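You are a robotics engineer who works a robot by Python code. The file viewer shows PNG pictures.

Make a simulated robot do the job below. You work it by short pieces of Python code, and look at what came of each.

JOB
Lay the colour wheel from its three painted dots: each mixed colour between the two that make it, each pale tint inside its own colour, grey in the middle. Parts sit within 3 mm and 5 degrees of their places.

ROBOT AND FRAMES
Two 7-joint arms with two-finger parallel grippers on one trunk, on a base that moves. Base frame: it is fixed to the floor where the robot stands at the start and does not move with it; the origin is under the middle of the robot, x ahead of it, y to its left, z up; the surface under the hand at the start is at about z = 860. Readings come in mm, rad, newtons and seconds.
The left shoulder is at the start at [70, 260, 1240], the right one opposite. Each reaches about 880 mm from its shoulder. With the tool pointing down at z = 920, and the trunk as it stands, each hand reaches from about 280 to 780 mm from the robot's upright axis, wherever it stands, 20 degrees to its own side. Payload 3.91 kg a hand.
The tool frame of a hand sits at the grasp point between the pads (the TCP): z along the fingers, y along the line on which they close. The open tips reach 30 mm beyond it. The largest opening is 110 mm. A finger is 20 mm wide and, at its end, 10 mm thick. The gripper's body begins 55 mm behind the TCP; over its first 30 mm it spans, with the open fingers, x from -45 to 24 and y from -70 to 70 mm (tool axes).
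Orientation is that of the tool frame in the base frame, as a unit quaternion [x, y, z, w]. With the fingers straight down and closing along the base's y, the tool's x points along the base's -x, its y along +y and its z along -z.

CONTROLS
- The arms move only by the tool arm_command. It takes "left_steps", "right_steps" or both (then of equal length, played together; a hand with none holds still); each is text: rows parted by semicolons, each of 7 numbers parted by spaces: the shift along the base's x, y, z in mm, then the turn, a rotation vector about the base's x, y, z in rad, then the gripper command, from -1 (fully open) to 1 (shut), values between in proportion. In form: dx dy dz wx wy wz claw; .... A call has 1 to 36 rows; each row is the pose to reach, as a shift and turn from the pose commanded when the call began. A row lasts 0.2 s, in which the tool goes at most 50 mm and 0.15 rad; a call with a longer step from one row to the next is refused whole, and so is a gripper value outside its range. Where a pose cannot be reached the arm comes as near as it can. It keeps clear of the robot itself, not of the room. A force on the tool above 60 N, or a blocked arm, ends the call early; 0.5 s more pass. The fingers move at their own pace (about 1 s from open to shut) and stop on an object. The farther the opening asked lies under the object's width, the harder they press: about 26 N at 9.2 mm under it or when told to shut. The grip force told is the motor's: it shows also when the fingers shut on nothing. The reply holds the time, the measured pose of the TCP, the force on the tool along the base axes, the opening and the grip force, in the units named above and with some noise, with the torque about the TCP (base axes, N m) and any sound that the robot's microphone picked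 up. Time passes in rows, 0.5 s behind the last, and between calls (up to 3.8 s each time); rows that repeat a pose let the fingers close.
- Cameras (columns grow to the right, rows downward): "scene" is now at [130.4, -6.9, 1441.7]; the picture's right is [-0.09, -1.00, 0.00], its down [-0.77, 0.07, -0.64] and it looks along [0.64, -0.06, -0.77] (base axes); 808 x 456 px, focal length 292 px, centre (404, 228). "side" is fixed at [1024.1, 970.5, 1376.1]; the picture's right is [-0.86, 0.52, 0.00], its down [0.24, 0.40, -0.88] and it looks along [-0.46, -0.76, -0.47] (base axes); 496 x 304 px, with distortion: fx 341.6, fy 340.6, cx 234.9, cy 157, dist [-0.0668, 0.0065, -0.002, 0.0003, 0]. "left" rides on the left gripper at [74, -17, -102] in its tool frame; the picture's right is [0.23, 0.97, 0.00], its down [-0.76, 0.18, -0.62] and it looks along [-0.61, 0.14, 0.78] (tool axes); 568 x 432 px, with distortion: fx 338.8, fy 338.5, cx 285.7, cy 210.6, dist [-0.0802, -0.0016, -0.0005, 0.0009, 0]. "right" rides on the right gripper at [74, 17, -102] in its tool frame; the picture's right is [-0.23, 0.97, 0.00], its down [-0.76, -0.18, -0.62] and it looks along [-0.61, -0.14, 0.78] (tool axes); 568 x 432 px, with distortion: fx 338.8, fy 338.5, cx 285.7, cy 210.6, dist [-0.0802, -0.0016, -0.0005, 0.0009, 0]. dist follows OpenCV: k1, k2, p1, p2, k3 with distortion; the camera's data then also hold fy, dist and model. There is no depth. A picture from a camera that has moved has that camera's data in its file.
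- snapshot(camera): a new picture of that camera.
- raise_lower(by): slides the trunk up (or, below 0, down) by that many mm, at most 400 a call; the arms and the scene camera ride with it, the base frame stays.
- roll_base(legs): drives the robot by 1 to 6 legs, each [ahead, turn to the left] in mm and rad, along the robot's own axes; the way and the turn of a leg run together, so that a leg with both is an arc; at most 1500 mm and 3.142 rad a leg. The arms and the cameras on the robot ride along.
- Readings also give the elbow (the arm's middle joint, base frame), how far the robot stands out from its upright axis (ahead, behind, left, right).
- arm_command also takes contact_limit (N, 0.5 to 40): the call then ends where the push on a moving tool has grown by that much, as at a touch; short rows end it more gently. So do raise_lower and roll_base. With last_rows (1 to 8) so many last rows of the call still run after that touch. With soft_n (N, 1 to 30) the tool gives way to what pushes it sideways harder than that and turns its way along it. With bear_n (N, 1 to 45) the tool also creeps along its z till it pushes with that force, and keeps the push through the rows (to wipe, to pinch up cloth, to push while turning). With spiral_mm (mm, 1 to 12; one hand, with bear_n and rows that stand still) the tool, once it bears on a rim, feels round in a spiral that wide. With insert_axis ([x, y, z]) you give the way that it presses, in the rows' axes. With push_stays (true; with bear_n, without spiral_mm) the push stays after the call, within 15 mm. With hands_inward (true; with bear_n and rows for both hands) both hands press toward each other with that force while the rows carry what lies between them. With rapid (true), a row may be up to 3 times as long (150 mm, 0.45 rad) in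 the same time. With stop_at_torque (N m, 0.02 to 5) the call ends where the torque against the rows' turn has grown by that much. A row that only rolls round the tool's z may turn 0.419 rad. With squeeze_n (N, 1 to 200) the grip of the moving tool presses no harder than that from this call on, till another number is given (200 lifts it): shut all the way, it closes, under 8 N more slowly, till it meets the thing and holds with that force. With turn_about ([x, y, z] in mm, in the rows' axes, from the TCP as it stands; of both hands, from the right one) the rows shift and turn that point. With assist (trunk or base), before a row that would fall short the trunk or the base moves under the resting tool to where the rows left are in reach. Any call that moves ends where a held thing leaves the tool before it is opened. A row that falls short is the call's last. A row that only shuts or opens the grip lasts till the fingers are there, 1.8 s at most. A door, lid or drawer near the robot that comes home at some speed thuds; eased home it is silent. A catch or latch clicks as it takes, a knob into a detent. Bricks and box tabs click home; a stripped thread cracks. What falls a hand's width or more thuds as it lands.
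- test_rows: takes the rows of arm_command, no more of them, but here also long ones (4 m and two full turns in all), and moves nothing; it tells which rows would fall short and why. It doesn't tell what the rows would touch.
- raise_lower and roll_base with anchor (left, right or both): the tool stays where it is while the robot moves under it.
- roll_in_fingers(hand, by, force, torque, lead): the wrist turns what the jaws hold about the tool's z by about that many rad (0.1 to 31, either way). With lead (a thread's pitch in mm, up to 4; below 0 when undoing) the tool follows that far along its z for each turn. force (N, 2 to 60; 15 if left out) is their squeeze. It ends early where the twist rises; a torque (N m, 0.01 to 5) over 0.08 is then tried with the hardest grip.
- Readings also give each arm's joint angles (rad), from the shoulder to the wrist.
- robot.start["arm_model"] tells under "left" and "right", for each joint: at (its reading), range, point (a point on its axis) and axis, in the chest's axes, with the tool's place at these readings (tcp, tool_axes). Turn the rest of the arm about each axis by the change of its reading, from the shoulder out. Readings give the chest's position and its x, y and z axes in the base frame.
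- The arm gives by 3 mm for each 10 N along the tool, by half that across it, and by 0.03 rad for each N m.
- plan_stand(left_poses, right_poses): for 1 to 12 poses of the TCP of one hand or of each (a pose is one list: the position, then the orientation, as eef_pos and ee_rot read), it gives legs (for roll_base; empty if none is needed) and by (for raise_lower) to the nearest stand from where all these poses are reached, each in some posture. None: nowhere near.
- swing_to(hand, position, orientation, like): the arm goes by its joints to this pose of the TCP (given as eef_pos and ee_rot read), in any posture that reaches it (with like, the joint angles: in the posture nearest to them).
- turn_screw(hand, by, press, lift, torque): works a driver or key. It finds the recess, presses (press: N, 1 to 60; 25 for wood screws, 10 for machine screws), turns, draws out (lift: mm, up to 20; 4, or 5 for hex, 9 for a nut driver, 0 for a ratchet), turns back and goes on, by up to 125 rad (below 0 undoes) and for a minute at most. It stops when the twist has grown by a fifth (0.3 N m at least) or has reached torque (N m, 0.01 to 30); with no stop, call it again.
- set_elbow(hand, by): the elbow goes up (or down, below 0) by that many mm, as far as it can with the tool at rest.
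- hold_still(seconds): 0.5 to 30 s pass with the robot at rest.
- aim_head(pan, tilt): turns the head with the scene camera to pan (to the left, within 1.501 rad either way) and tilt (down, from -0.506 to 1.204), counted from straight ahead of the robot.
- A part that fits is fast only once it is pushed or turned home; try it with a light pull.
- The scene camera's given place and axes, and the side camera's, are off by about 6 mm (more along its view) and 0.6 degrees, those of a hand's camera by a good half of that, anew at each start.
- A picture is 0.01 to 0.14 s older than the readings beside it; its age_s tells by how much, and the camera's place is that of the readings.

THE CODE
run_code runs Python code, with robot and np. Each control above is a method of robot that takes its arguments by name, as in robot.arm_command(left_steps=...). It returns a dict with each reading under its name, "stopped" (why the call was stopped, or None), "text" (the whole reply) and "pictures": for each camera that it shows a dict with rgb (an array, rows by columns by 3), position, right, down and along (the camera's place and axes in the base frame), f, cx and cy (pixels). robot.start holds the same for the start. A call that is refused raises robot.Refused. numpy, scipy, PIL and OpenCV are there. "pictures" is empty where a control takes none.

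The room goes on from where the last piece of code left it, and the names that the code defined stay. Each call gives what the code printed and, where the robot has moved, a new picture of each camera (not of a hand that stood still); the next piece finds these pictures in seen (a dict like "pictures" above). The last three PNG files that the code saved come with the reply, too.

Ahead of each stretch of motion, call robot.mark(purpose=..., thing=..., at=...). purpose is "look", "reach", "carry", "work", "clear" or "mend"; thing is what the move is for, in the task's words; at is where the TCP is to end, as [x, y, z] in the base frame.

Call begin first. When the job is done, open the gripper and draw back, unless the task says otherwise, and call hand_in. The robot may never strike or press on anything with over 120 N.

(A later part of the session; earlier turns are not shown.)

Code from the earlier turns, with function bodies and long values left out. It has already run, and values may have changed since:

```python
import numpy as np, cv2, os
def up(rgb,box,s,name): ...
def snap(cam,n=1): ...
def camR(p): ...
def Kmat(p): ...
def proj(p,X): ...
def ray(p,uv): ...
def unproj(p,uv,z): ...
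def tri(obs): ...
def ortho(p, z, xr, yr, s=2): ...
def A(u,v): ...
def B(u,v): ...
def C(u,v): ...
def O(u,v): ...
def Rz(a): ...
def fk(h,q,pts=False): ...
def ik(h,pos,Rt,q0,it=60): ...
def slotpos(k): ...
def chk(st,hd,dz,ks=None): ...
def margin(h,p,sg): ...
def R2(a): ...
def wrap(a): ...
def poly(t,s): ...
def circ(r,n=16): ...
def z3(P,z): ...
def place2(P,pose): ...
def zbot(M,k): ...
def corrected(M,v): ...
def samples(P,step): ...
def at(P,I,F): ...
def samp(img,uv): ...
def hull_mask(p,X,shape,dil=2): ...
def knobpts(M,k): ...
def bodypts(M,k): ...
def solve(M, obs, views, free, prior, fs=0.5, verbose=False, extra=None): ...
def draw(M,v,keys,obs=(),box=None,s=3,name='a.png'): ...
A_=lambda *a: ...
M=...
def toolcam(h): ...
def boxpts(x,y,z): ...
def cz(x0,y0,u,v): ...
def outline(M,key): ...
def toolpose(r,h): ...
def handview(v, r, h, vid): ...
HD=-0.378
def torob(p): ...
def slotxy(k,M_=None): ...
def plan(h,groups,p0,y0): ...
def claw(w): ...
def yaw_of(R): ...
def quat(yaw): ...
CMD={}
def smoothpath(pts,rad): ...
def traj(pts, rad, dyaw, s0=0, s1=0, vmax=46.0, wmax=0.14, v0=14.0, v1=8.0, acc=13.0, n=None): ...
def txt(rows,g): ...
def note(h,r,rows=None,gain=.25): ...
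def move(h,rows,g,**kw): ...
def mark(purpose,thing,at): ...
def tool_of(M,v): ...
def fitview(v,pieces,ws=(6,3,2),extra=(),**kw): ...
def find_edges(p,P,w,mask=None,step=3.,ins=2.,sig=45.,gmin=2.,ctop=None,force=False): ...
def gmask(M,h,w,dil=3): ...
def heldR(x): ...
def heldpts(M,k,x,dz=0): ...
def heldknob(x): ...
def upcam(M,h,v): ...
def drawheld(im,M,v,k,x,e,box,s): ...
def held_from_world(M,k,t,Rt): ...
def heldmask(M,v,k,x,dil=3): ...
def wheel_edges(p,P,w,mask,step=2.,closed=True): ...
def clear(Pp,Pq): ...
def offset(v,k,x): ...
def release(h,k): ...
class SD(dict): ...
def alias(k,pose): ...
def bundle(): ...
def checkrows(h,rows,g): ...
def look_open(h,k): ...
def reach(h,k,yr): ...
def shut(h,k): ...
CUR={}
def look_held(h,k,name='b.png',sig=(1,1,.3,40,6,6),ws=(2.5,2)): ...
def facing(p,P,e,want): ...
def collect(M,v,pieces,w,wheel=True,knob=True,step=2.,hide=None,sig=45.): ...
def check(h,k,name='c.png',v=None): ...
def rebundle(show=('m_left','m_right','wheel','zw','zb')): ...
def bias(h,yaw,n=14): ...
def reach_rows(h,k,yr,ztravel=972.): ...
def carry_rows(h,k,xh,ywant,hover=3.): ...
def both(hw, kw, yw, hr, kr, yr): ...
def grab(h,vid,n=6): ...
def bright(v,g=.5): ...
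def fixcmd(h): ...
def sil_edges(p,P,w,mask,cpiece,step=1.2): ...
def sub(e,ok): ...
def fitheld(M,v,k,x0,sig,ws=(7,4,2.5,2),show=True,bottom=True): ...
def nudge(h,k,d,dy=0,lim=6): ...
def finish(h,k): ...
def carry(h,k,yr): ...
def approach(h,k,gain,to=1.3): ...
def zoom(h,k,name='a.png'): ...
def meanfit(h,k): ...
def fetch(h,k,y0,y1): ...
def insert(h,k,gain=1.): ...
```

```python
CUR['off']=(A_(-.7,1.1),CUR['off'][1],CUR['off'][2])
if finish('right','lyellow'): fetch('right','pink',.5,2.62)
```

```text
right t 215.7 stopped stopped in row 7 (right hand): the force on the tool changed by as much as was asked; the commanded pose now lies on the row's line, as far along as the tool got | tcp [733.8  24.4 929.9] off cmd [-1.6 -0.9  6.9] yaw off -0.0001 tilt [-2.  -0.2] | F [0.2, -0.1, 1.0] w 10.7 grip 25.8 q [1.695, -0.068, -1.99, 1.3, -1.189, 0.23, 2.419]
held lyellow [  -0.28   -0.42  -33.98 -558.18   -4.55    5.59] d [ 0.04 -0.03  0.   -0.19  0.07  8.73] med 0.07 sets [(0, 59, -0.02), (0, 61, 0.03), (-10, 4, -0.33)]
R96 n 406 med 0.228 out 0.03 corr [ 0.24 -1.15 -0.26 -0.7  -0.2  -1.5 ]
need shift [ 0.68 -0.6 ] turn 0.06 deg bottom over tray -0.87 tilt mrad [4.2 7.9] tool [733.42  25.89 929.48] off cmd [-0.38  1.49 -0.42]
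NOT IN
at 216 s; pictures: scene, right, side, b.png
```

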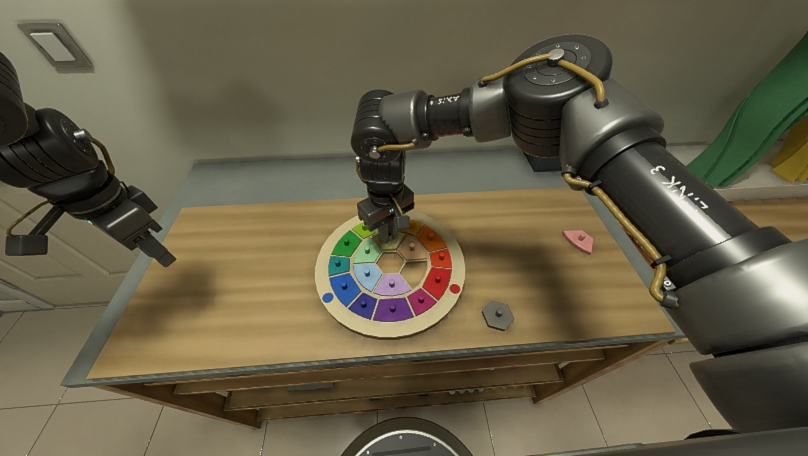

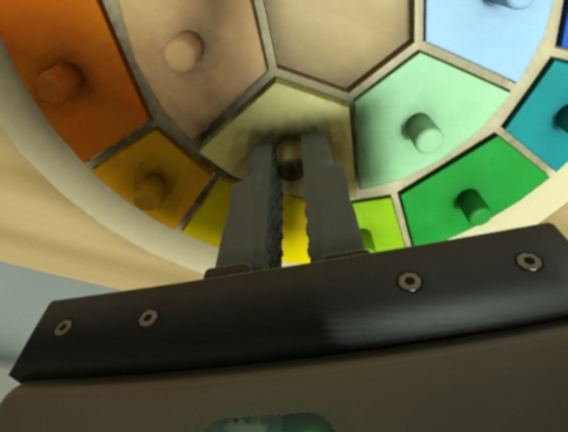

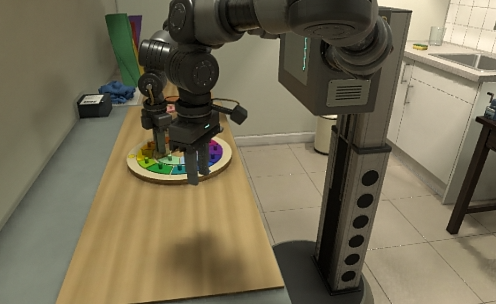

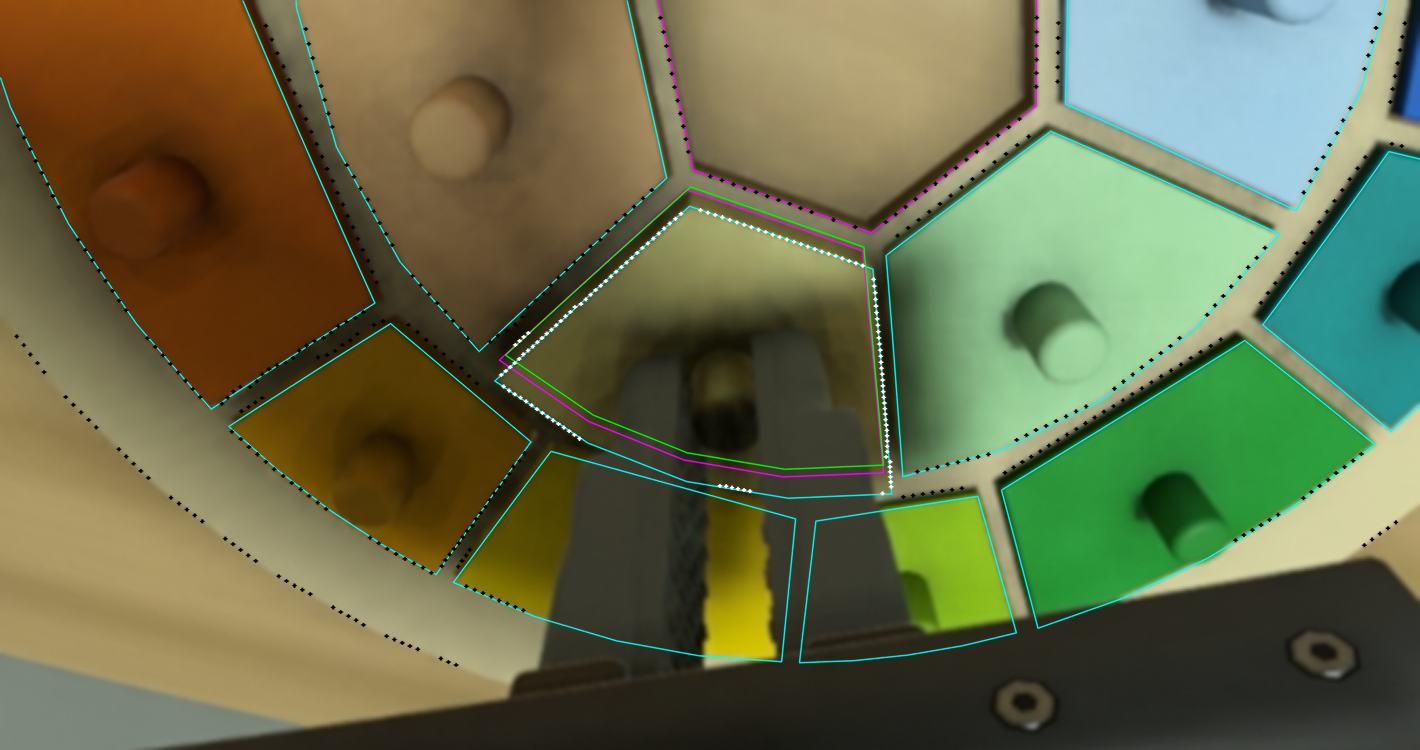

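```python
if nudge('right','lyellow',[.5,-.45],0,lim=8):
    release('right','lyellow');fetch('right','pink',.5,2.62)
```

```text
right t 217.2 stopped None | tcp [734.6  25.2 924.1] off cmd [-1.3  0.3  1.2] yaw off -0.0020 tilt [-1.7 -4.1] | F [0.8, -0.2, 1.1] w 10.7 grip 25.5 q [1.684, -0.07, -1.993, 1.297, -1.183, 0.218, 2.419]
held lyellow [  -0.07   -0.45  -34.2  -558.05   -3.87    1.42] d [ 0.24 -0.06 -0.22 -0.06  0.75  4.57] med 0.09 sets [(0, 59, 0.05), (0, 61, 0.02)]
R97 n 378 med 0.228 out 0.04 corr [ 0.03 -1.28 -0.51  0.93 -0.01 -2.51]
need shift [ 0.08 -0.6 ] turn 0.09 deg bottom over tray -7.19 tilt mrad [-2.4  7.6] tool [733.66  25.91 923.39] off cmd [-2.27  1.04  0.46]
right t 218.9 stopped None | tcp [733.4  26.1 954.2] off cmd [-2.5  1.2 -0.7] yaw off -0.0001 tilt [0. 0.] | F [-0.1, -0.3, -0.6] w 31.7 grip 0.1 q [1.735, -0.058, -1.953, 1.321, -1.229, 0.255, 2.423]
R98 n 518 med 0.249 out 0.03 corr [-0.87  0.05 -0.47 -1.01  0.19 -1.38]
R98 n 516 med 0.222 out 0.03 corr [-0.85  0.05 -0.48 -0.91  0.18 -1.55]
PLACED lyellow off [-0.01  0.06] deg -0.11 depth 7.85 n [23]
right t 222.3 stopped None | tcp [ 539.5 -391.4  908.9] off cmd [-0.6  0.5 -0.5] yaw off 0.0021 tilt [-2.2  3.9] | F [-0.2, 0.4, 0.3] w 31.7 grip 0.0 q [1.791, 0.908, -2.203, 1.55, -1.122, 0.143, 1.702]
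15 rows
R99 n 41 med 0.188 out 0.0 corr [-0.32 -0.67 -0.93  0.01  0.45 -0.98]
R99 n 43 med 0.136 out 0.07 corr [-0.    0.09 -0.12 -0.2   0.06  0.04]
piece in tool [  -0.22    0.34  -32.56 1542.78    1.     -4.84] off cmd [-0.54  0.9  -0.54]
right t 223.0 stopped None | tcp [ 537.6 -390.4  908.5] off cmd [-2.5  1.5 -0.9] yaw off 0.0021 tilt [-2.2  3.9] | F [-1.0, -0.1, 0.2] w 10.4 grip 26.3 q [1.791, 0.911, -2.201, 1.552, -1.122, 0.141, 1.702]
held pink [   0.62    0.    -32.92 1542.89    2.67   -3.21] d [ 0.84  0.   -0.36  0.11  1.68  1.63] med 0.22 sets [(0, 41, 0.12), (0, 37, 0.07), (-10, 17, 0.49)]
right t 227.9 stopped None | tcp [630.3  11.8 931.1] off cmd [-2.8  0.4 -0.8] yaw off -0.0005 tilt [-1.8  0.9] | F [0.6, -0.6, -0.7] w 10.4 grip 25.9 q [1.778, 0.087, -2.044, 1.836, -1.084, 0.087, 0.663]
22 rows
held pink [   0.29    0.    -32.91 1557.3     2.56   -6.56] d [-0.33  0.    0.02 14.42 -0.11 -3.36] med 0.46 sets [(0, 31, -0.17), (0, 41, -0.46), (0, 36, -0.37), (-10, 35, 1.18)]
R101 n 563 med 0.242 out 0.09 corr [-1.04 -1.96 -1.38  1.   -0.2  -0.7 ]
need shift [0.24 0.38] turn -0.76 deg bottom over tray 1.60 tilt mrad [ 7.8 -0.9] tool [632.41  10.75 930.88] off cmd [-0.74 -0.66 -1.04]
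mean [   0.45    0.    -32.91 1550.1     2.62   -4.88]
need shift [0.34 0.27] turn -0.34 deg bottom over tray 1.60 tilt mrad [6.7 0.5] tool [632.41  10.75 930.88] off cmd [-0.74 -0.66 -1.04]
at 228 s; pictures: scene, right, side, c.png, b.png, a.png
```

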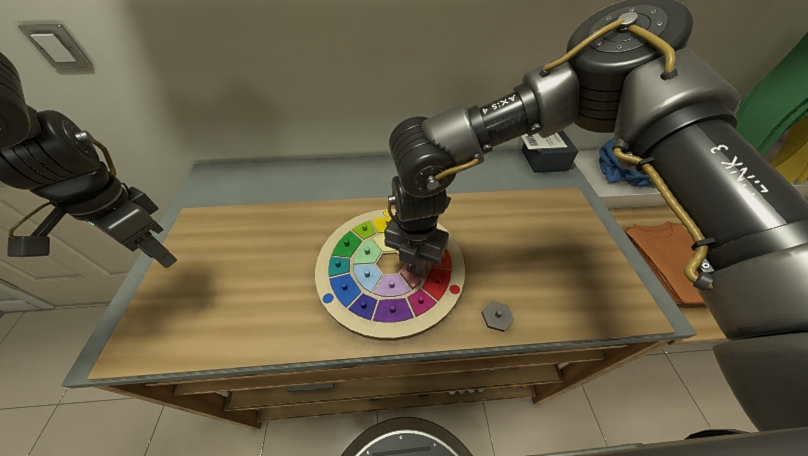

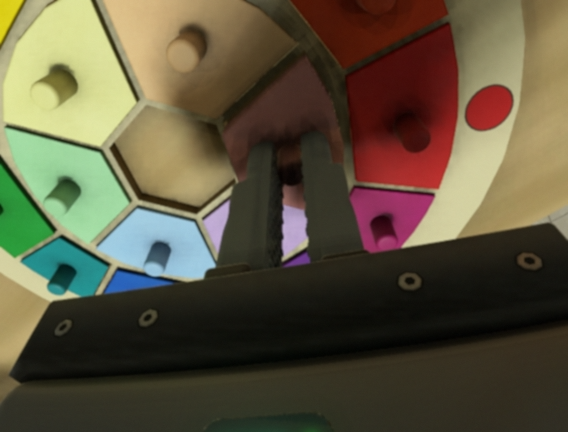

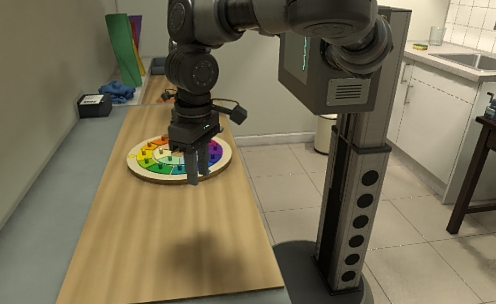

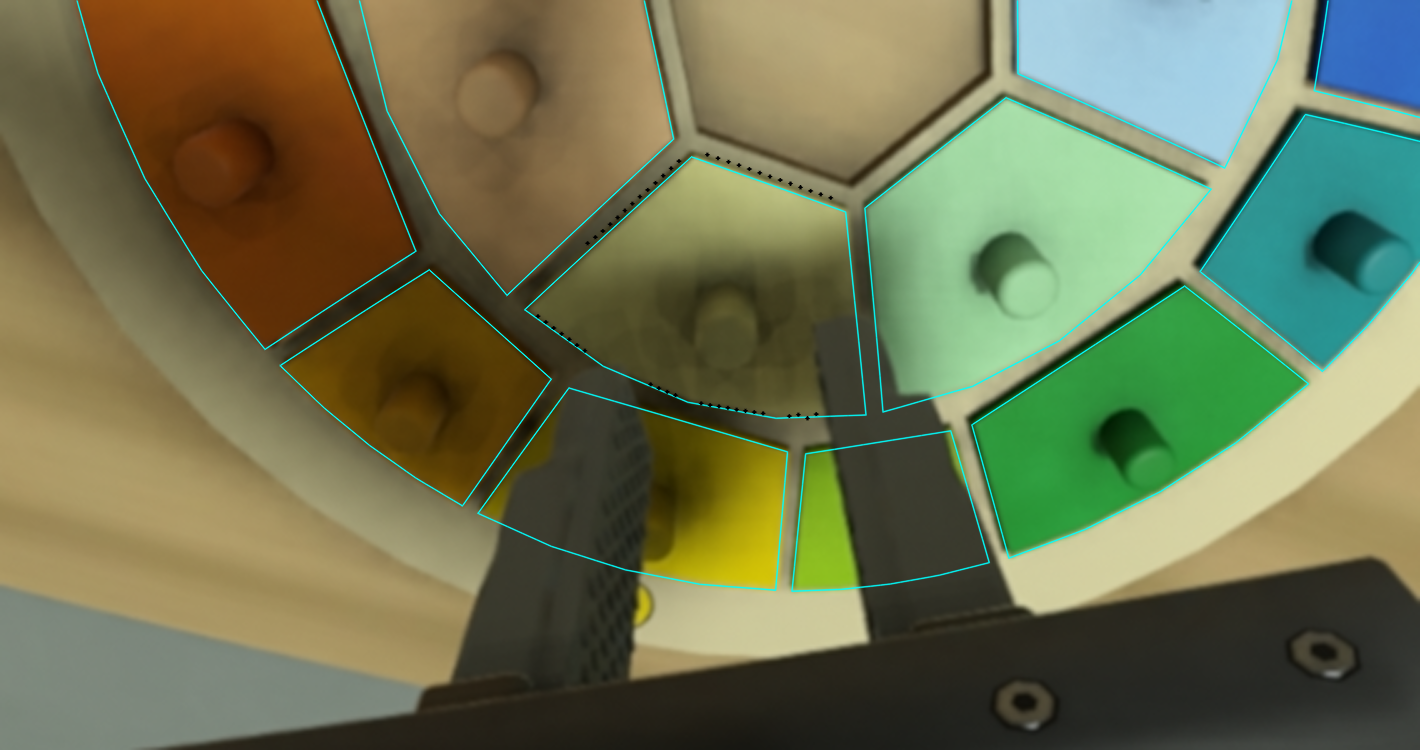

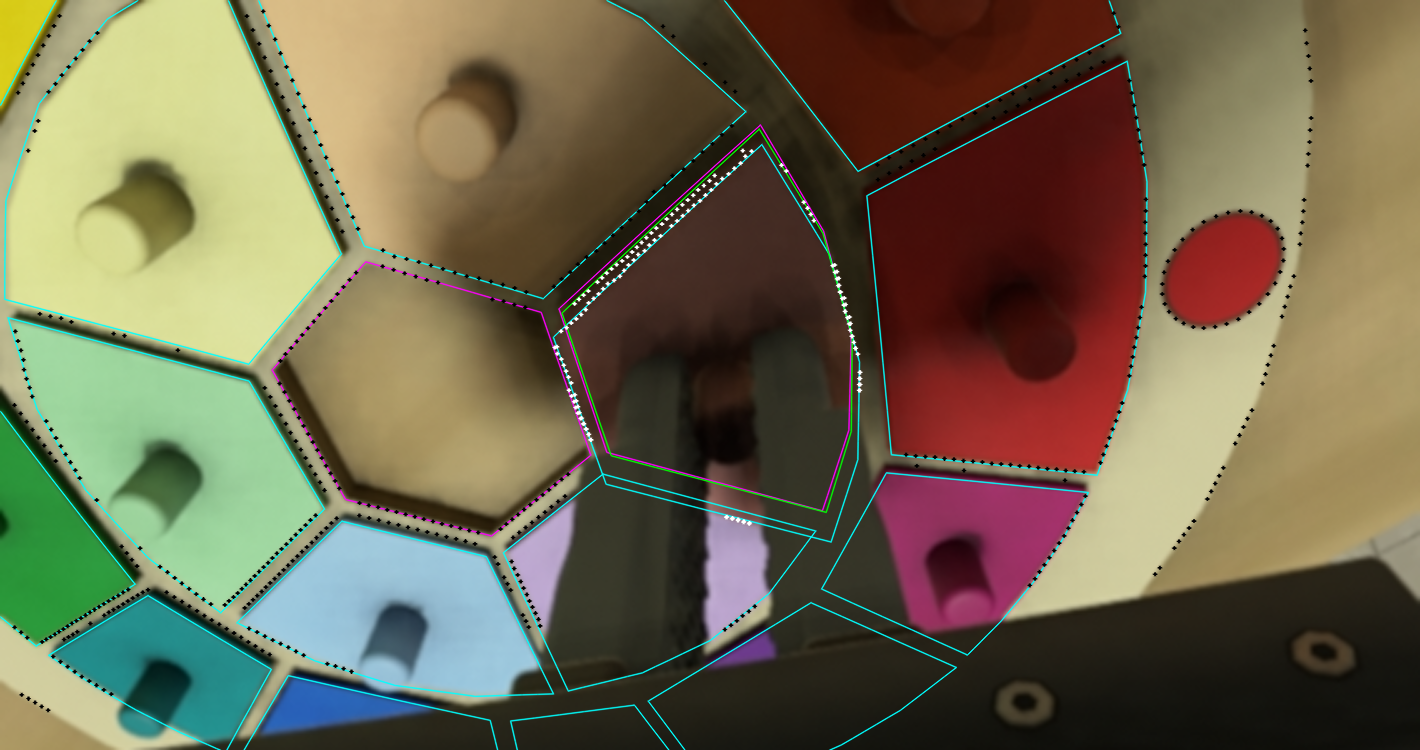

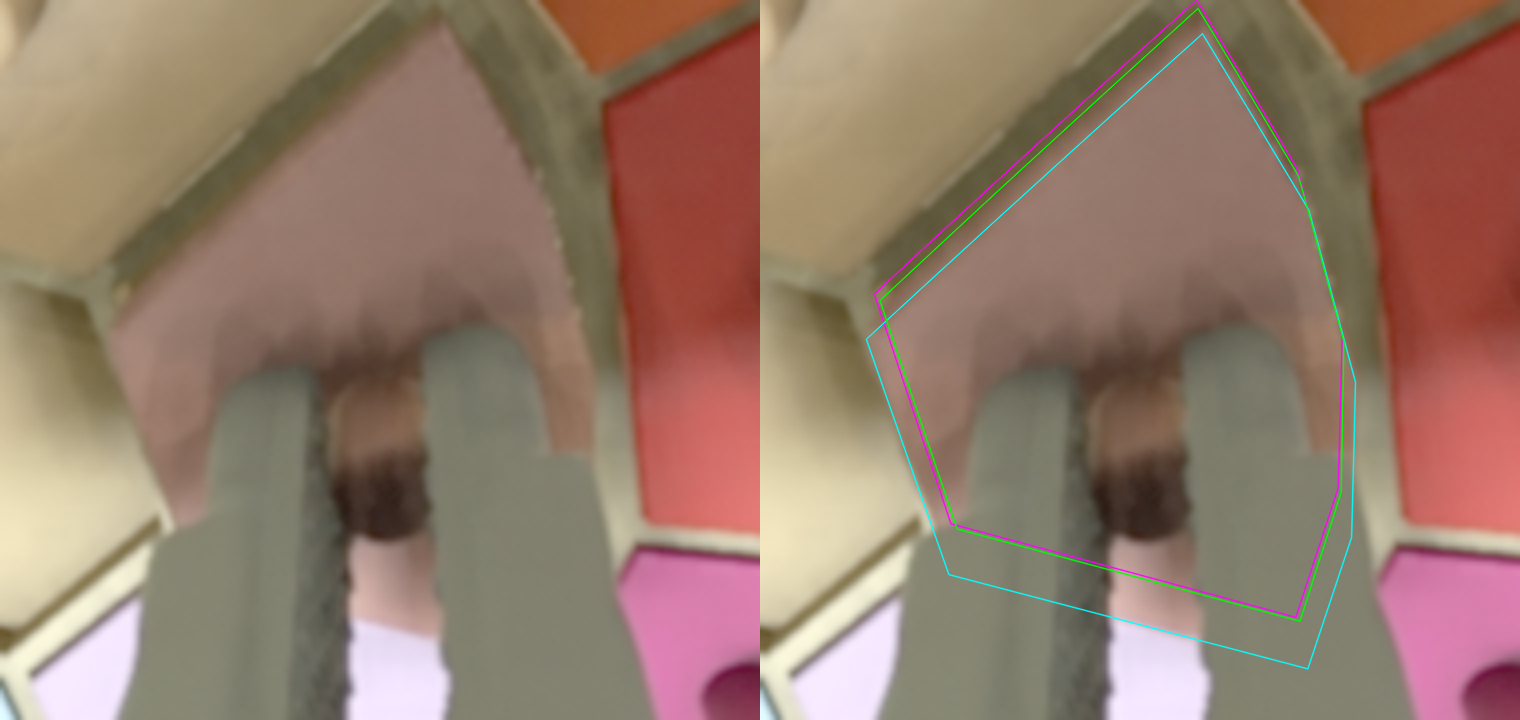

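```python
CUR['off']=(A_(.33,.12),CUR['off'][1],CUR['off'][2])
print(np.degrees((slotxy('grey')[2]-M['p_grey'][2]+np.pi/6)%(np.pi/3)-np.pi/6))
if finish('right','pink'): fetch('right','grey',2.3,2.6)
```

```text
20.95836523172648
right t 229.6 stopped None | tcp [632.1  11.6 922.1] off cmd [-1.3  0.1 -1.3] yaw off 0.0055 tilt [0.9 1.8] | F [-0.6, -0.4, -0.3] w 10.4 grip 25.3 q [1.761, 0.086, -2.053, 1.824, -1.079, 0.075, 0.654]
held pink [   1.12    0.02  -32.78 1542.2     3.54  -11.22] d [ 0.67  0.02  0.13 -7.9   0.92 -6.33] med 0.17 sets [(0, 39, -0.04), (0, 36, -0.11), (0, 28, -0.1), (-10, 48, 0.1)]
R102 n 510 med 0.219 out 0.09 corr [ 0.07 -1.25 -1.57  2.09  1.57  0.12]
need shift [ 0.66 -0.2 ] turn 0.09 deg bottom over tray -6.35 tilt mrad [13.3 -4.3] tool [632.65  10.65 922.81] off cmd [-0.79 -0.87 -0.57]
right t 231.3 stopped None | tcp [632.8  12.6 957.5] off cmd [-0.6  1.1  2.1] yaw off -0.0034 tilt [-0.9  2.7] | F [0.3, 0.0, -0.1] w 31.6 grip 0.0 q [1.82, 0.099, -2.007, 1.855, -1.112, 0.131, 0.684]
R103 n 714 med 0.296 out 0.11 corr [ 0.56 -1.79 -1.02  1.69 -0.13 -1.28]
R103 n 690 med 0.266 out 0.08 corr [ 0.63 -1.71 -0.95  2.03 -0.45 -1.22]
PLACED pink off [-0.25  0.03] deg -0.04 depth 4.15 n [25]
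right t 233.4 stopped None | tcp [476.3 -93.4 908.6] off cmd [-1.3  0.8 -1. ] yaw off 0.0026 tilt [ 1.6 -1.1] | F [-0.4, 0.3, 0.6] w 31.6 grip 0.0 q [1.747, 0.482, -2.14, 2.391, -1.112, -0.236, 1.08]
9 rows
R104 n 181 med 0.228 out 0.04 corr [-0.36 -1.58 -1.59  0.47  0.53  0.04]
R104 n 186 med 0.213 out 0.05 corr [-0.04 -1.5  -1.74  0.71 -0.28  0.27]
piece in tool [    0.58     0.97   -33.07 -1634.22     0.64     0.37] off cmd [-0.33 -0.71 -0.24]
right t 234.2 stopped None | tcp [476.2 -92.9 908.6] off cmd [-1.4  1.3 -1. ] yaw off 0.0026 tilt [ 1.6 -1.1] | F [1.1, -0.6, 1.3] w 10.5 grip 26.3 q [1.745, 0.48, -2.14, 2.391, -1.112, -0.236, 1.082]
held grey [    0.12     0.08   -33.01 -1636.66    -5.3     -0.11] d [-0.47  0.08  0.06 -2.44 -5.94 -0.48] med 0.4 sets [(0, 49, -0.05), (0, 48, -0.06), (-10, 24, 1.11)]
right t 237.1 stopped None | tcp [679.8  49.  932. ] off cmd [-0.2  1.4 -0.2] yaw off -0.0009 tilt [-1.7 -3.6] | F [0.0, -0.2, 0.6] w 10.5 grip 25.4 q [1.782, -0.047, -2.047, 1.614, -1.077, 0.187, 0.56]
12 rows
held grey [    0.39    -0.27   -33.14 -1635.75    -5.73     1.05] d [ 0.27 -0.34 -0.14  0.91 -0.43  1.16] med 0.49 sets [(0, 49, 0.5), (0, 14, 0.48), (-10, 43, 0.2)]
R106 n 651 med 0.287 out 0.07 corr [ 0.31 -1.42 -1.21  0.09 -1.11 -2.45]
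need shift [-0.21 -0.89] turn -0.08 deg bottom over tray 2.87 tilt mrad [-9.9 -2.6] tool [679.24  47.69 932.38] off cmd [-0.74  0.09  0.16]
mean [    0.25    -0.1    -33.08 -1636.21    -5.52     0.47]
need shift [-0.16 -0.68] turn -0.05 deg bottom over tray 2.93 tilt mrad [-9.4 -2.9] tool [679.24  47.69 932.38] off cmd [-0.74  0.09  0.16]
at 237 s; pictures: scene, right, side, c.png, b.png, a.png
```

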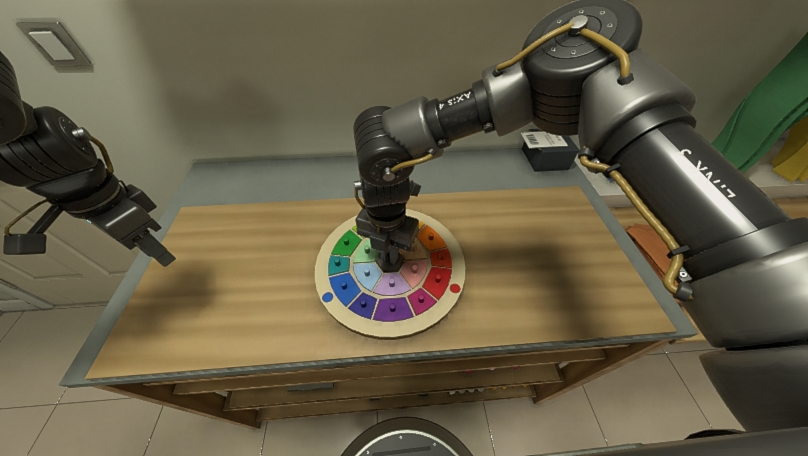

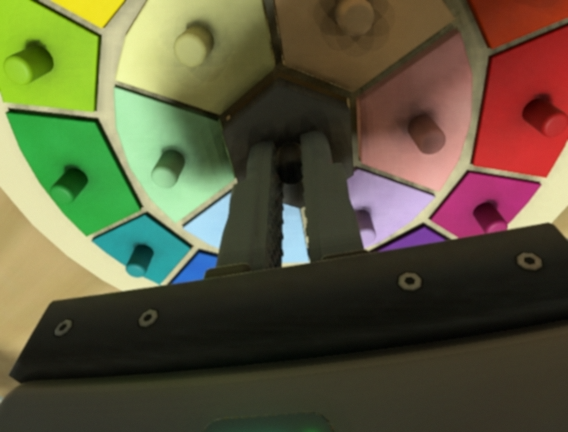

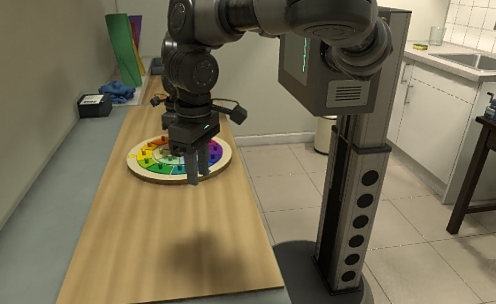

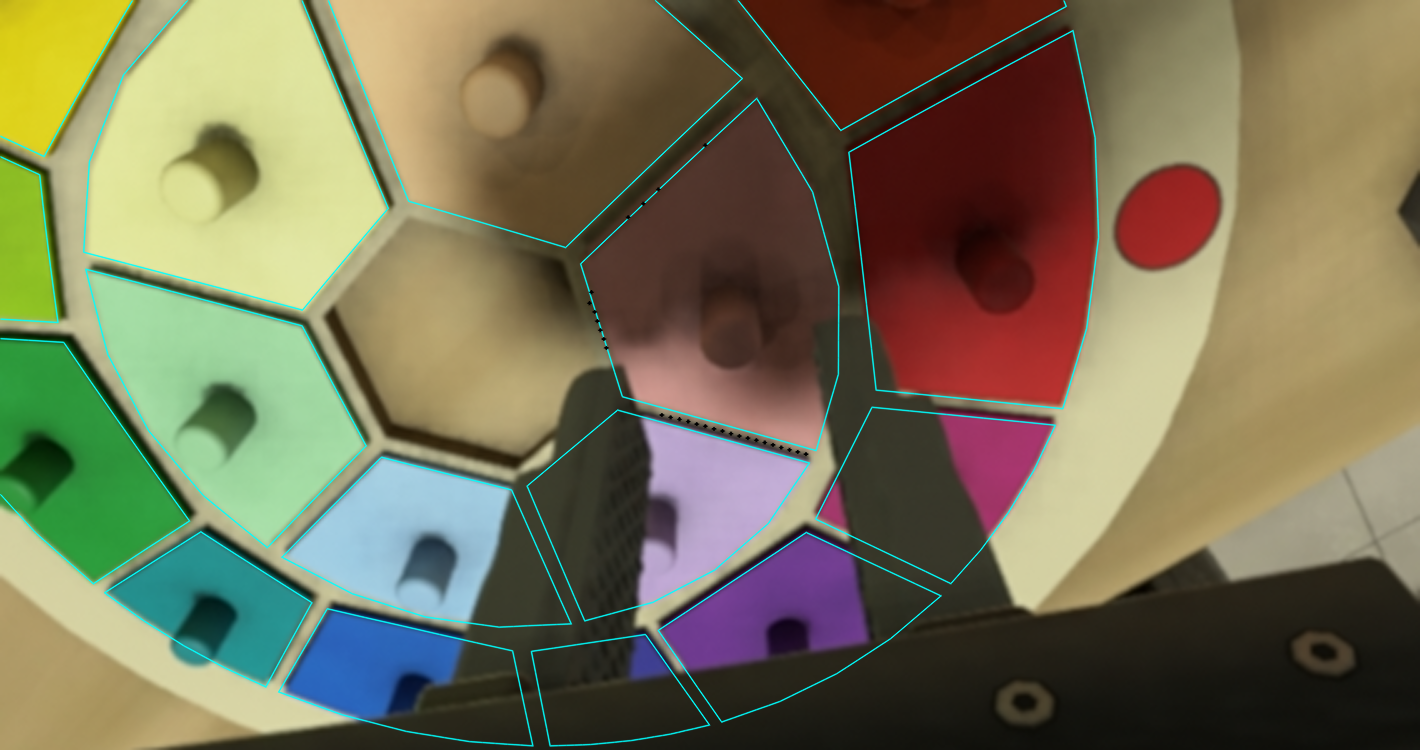

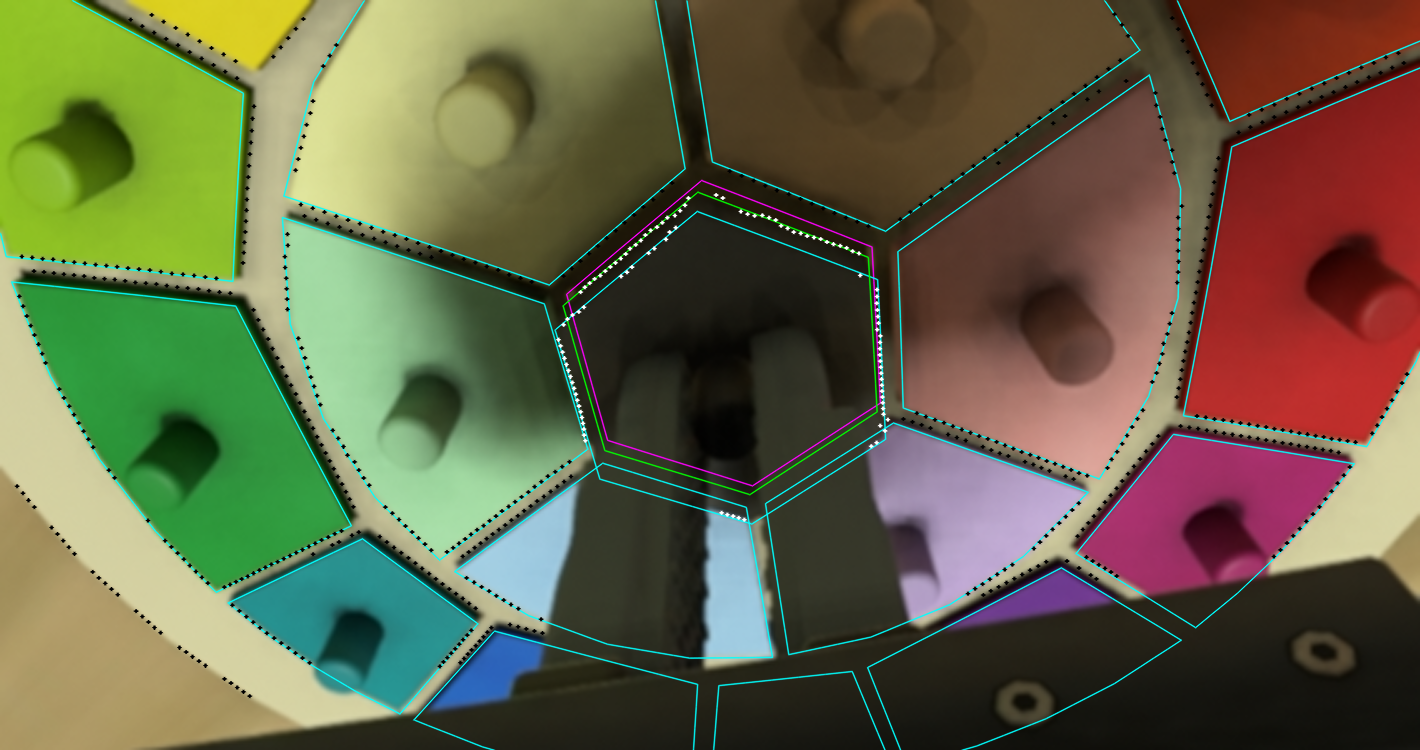

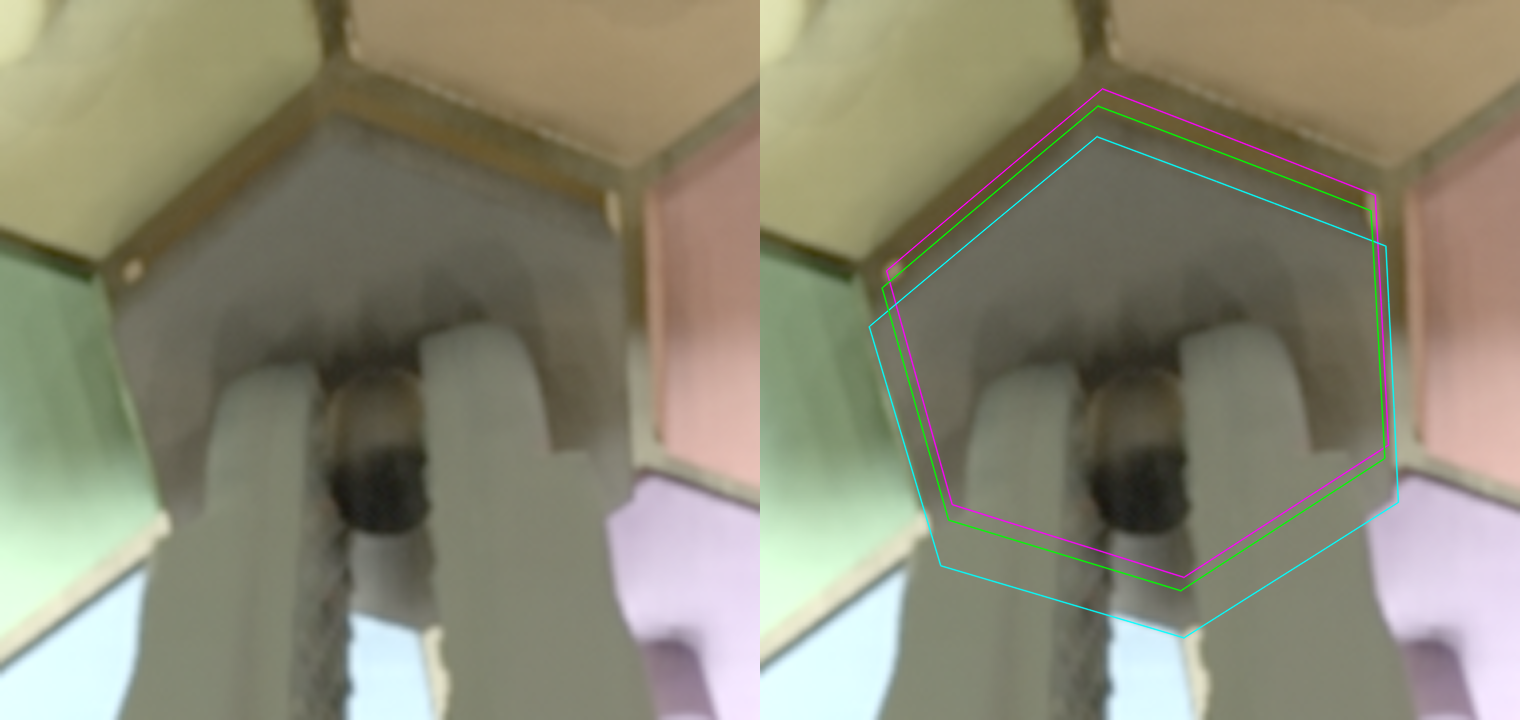

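```python
import inspect
r=finish('right','grey')
print(r)
```

```text
right t 238.8 stopped None | tcp [678.4  47.1 922.7] off cmd [-1.4  0.1  0.4] yaw off 0.0001 tilt [-2.6 -1. ] | F [0.2, -1.1, 1.5] w 10.5 grip 25.9 q [1.763, -0.049, -2.058, 1.602, -1.07, 0.175, 0.552]
held grey [    0.53    -0.38   -33.35 -1631.02    -4.81     8.3 ] d [ 0.28 -0.28 -0.28  5.18  0.7   7.83] med 0.16 sets [(0, 46, 0.17), (0, 48, 0.06), (-10, 6, -1.8)]
R107 n 544 med 0.244 out 0.06 corr [ 0.18 -1.88 -0.8  -0.31 -2.01 -0.64]
need shift [-0.23  0.15] turn -0.34 deg bottom over tray -7.31 tilt mrad [-12.8   4. ] tool [679.28  46.56 922.41] off cmd [-0.56 -0.43  0.08]
right t 240.5 stopped None | tcp [679.4  47.  953.4] off cmd [-0.4  0.  -0.9] yaw off 0.0001 tilt [-0.8 -1.8] | F [0.2, -0.3, -0.4] w 31.3 grip 0.1 q [1.826, -0.038, -2.033, 1.632, -1.084, 0.225, 0.569]
R108 n 812 med 0.299 out 0.08 corr [ 0.51 -0.68 -2.03  1.62 -0.12 -1.71]
R108 n 818 med 0.274 out 0.07 corr [ 0.51 -0.73 -2.01  1.44 -0.12 -1.82]
PLACED grey off [0.17 0.06] deg 0.03 depth 7.90 n [27]
True
at 240 s; pictures: scene, right, side, b.png, c.png
```

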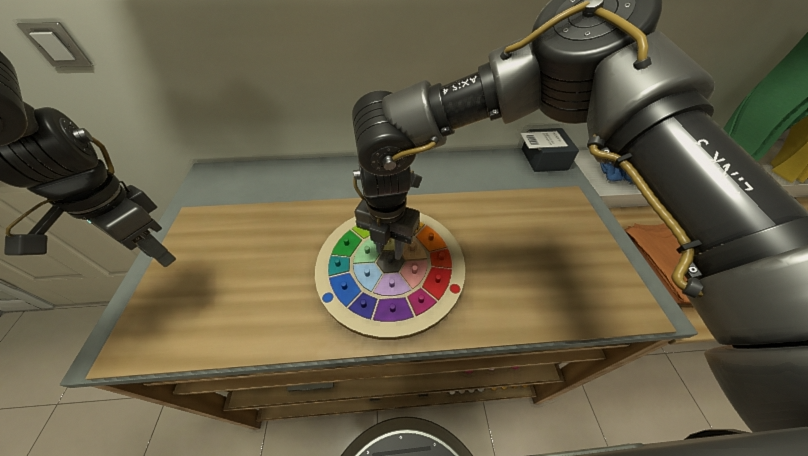

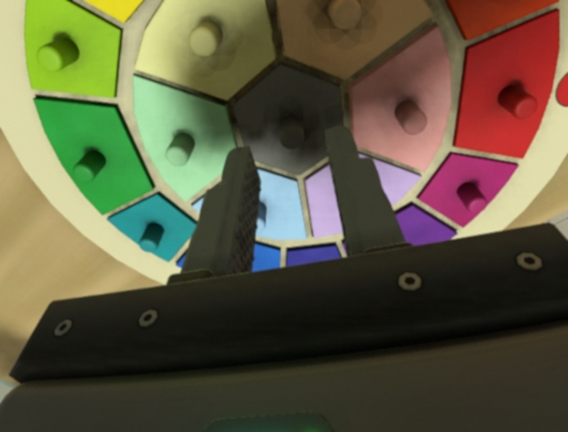

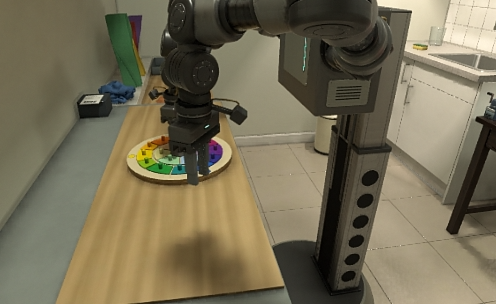

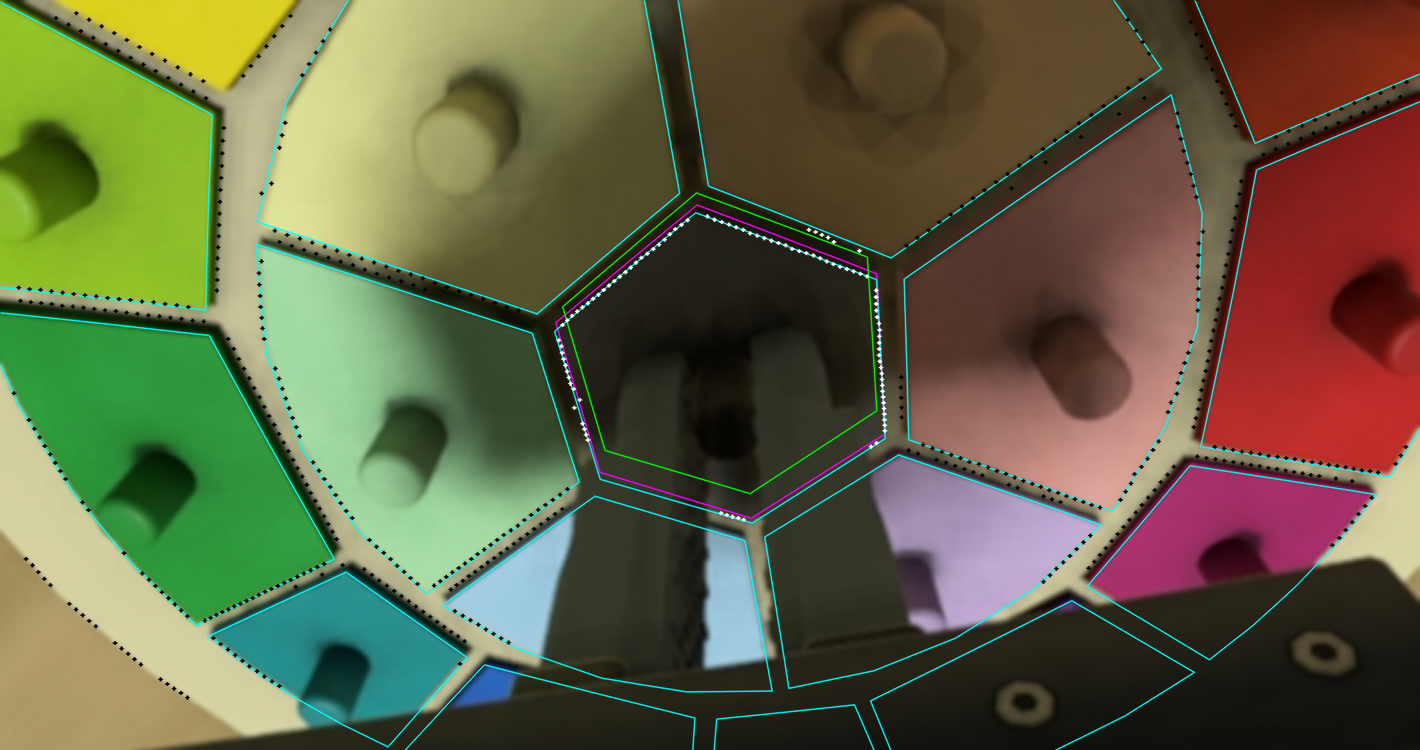

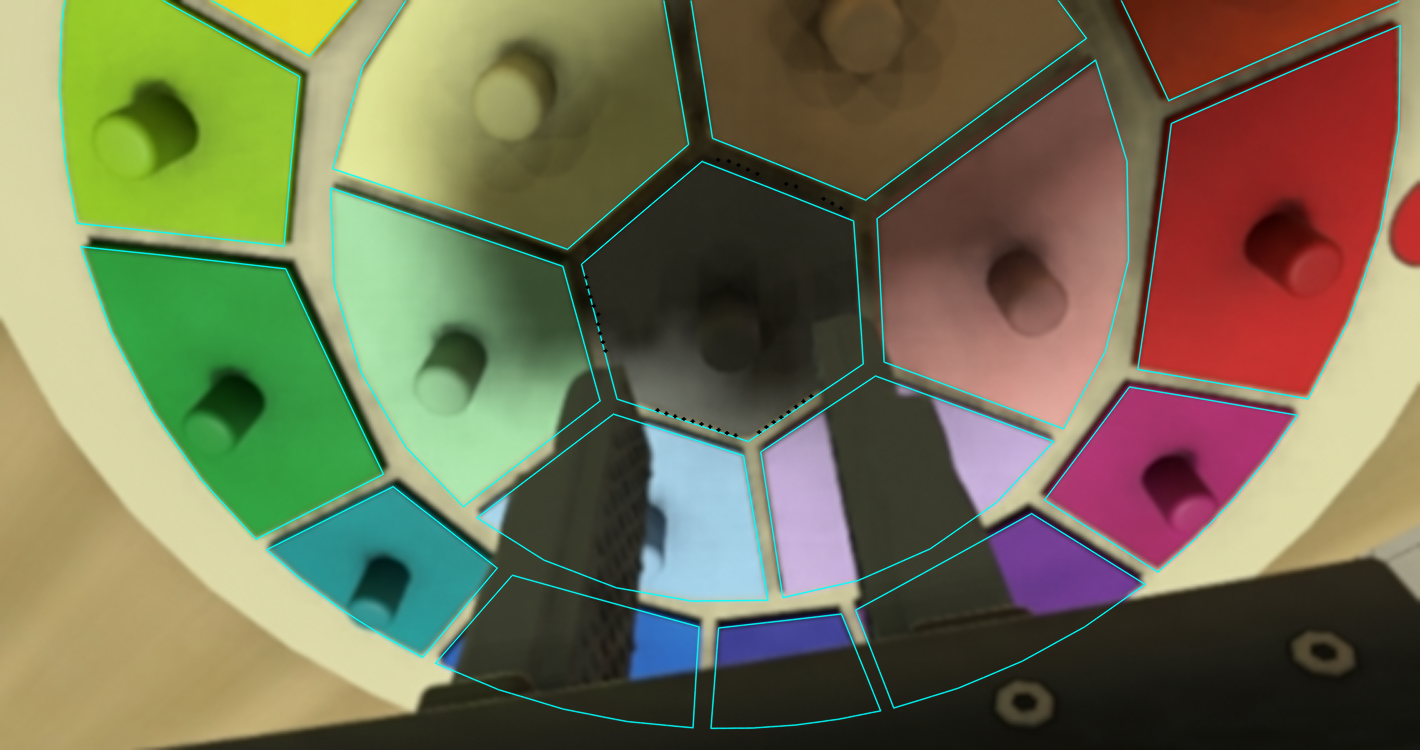

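```python
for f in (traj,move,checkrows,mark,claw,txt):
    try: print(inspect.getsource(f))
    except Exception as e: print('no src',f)
print(CMD)
c=CMD['right']
target=[600,-230,1050]
rows=traj([c['p'],np.r_[c['p'][:2],1050],target],[(30,70)],HD+1.7-c['y'])
print(len(rows));print(np.round(rows,2))
print(checkrows('right',rows,-1))
```

```text
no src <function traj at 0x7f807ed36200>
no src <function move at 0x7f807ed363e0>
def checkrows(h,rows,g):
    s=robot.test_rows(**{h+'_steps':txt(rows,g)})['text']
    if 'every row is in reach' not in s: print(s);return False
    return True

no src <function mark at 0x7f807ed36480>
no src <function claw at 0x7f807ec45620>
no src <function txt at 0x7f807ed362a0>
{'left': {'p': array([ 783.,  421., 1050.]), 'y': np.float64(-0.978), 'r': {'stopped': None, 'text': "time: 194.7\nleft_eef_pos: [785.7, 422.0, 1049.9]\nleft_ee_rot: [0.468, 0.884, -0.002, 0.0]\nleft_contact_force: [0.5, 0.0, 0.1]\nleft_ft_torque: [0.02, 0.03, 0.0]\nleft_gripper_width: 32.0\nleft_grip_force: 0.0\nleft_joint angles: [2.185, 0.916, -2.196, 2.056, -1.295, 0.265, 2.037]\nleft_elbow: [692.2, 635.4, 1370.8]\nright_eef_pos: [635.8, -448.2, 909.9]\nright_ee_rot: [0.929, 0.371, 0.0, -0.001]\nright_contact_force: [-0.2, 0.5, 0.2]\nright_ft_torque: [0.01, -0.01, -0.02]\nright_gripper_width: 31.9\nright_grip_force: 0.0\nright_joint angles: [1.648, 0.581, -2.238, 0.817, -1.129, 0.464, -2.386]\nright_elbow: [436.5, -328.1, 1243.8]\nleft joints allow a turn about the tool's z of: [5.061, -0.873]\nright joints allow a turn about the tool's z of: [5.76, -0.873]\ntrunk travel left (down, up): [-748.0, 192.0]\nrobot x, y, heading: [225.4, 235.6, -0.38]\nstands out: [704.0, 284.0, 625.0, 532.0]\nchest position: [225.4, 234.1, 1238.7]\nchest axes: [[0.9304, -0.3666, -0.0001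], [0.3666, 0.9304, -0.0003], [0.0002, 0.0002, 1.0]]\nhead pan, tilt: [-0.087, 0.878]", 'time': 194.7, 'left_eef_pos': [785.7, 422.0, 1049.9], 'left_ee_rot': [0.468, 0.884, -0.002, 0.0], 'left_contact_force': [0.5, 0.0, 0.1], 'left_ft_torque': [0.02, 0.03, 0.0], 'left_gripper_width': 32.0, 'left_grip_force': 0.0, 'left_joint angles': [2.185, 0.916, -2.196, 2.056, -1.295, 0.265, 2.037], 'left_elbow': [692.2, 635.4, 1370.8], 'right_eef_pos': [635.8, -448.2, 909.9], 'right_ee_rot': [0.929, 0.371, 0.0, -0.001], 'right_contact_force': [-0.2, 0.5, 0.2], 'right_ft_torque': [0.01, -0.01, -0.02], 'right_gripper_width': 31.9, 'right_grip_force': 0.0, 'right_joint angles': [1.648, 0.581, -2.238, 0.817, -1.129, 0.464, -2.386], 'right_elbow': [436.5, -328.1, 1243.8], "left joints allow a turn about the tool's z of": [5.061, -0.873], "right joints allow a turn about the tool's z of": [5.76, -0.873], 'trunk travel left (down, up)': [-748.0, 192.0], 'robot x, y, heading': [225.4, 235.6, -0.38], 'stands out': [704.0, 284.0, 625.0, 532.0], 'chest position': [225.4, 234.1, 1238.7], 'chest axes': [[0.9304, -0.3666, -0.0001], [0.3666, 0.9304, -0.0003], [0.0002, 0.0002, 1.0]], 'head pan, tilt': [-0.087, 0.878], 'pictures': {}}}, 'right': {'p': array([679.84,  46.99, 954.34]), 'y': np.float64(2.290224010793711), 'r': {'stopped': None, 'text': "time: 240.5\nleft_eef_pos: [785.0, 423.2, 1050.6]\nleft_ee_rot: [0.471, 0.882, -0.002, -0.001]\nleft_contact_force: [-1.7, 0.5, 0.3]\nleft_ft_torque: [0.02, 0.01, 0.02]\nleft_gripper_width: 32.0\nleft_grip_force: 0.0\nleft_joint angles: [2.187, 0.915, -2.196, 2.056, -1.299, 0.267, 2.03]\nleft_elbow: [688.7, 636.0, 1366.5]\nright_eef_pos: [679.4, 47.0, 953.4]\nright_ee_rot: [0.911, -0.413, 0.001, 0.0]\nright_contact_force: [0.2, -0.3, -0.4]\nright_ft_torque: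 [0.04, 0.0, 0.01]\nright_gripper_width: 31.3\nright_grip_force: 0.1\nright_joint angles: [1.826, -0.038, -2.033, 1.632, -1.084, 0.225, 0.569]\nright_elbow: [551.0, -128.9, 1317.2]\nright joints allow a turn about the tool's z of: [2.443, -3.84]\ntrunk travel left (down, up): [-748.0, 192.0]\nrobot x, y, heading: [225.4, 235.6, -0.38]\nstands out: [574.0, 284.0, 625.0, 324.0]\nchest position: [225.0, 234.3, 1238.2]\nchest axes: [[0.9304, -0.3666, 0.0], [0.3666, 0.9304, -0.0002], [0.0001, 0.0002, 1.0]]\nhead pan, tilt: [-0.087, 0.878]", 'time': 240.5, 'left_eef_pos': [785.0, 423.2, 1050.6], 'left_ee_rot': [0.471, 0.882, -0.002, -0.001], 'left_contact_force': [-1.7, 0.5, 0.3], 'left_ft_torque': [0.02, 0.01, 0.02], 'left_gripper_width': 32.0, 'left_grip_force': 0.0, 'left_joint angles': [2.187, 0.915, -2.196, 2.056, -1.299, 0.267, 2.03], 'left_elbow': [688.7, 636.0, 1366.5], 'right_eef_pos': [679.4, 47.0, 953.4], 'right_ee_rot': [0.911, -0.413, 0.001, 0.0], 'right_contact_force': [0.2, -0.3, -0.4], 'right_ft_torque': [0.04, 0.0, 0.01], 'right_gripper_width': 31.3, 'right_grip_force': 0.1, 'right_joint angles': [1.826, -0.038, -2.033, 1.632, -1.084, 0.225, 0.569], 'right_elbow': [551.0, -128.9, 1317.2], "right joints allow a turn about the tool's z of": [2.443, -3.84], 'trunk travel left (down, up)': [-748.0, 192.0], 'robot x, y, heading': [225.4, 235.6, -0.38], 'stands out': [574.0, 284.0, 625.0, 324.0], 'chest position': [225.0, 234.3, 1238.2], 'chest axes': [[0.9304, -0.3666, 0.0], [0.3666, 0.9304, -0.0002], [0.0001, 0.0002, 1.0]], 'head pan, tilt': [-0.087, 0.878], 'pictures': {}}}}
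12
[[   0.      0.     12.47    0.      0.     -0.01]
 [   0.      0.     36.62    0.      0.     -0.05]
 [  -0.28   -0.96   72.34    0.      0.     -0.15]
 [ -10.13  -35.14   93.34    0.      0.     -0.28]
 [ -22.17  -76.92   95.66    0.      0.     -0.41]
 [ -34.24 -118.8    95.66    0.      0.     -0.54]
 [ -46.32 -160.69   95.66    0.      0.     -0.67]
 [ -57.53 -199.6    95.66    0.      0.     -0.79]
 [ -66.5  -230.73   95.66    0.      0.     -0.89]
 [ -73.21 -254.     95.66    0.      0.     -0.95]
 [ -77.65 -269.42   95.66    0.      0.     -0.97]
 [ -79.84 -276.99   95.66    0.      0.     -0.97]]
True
at 240 s; pictures: scene, side
```

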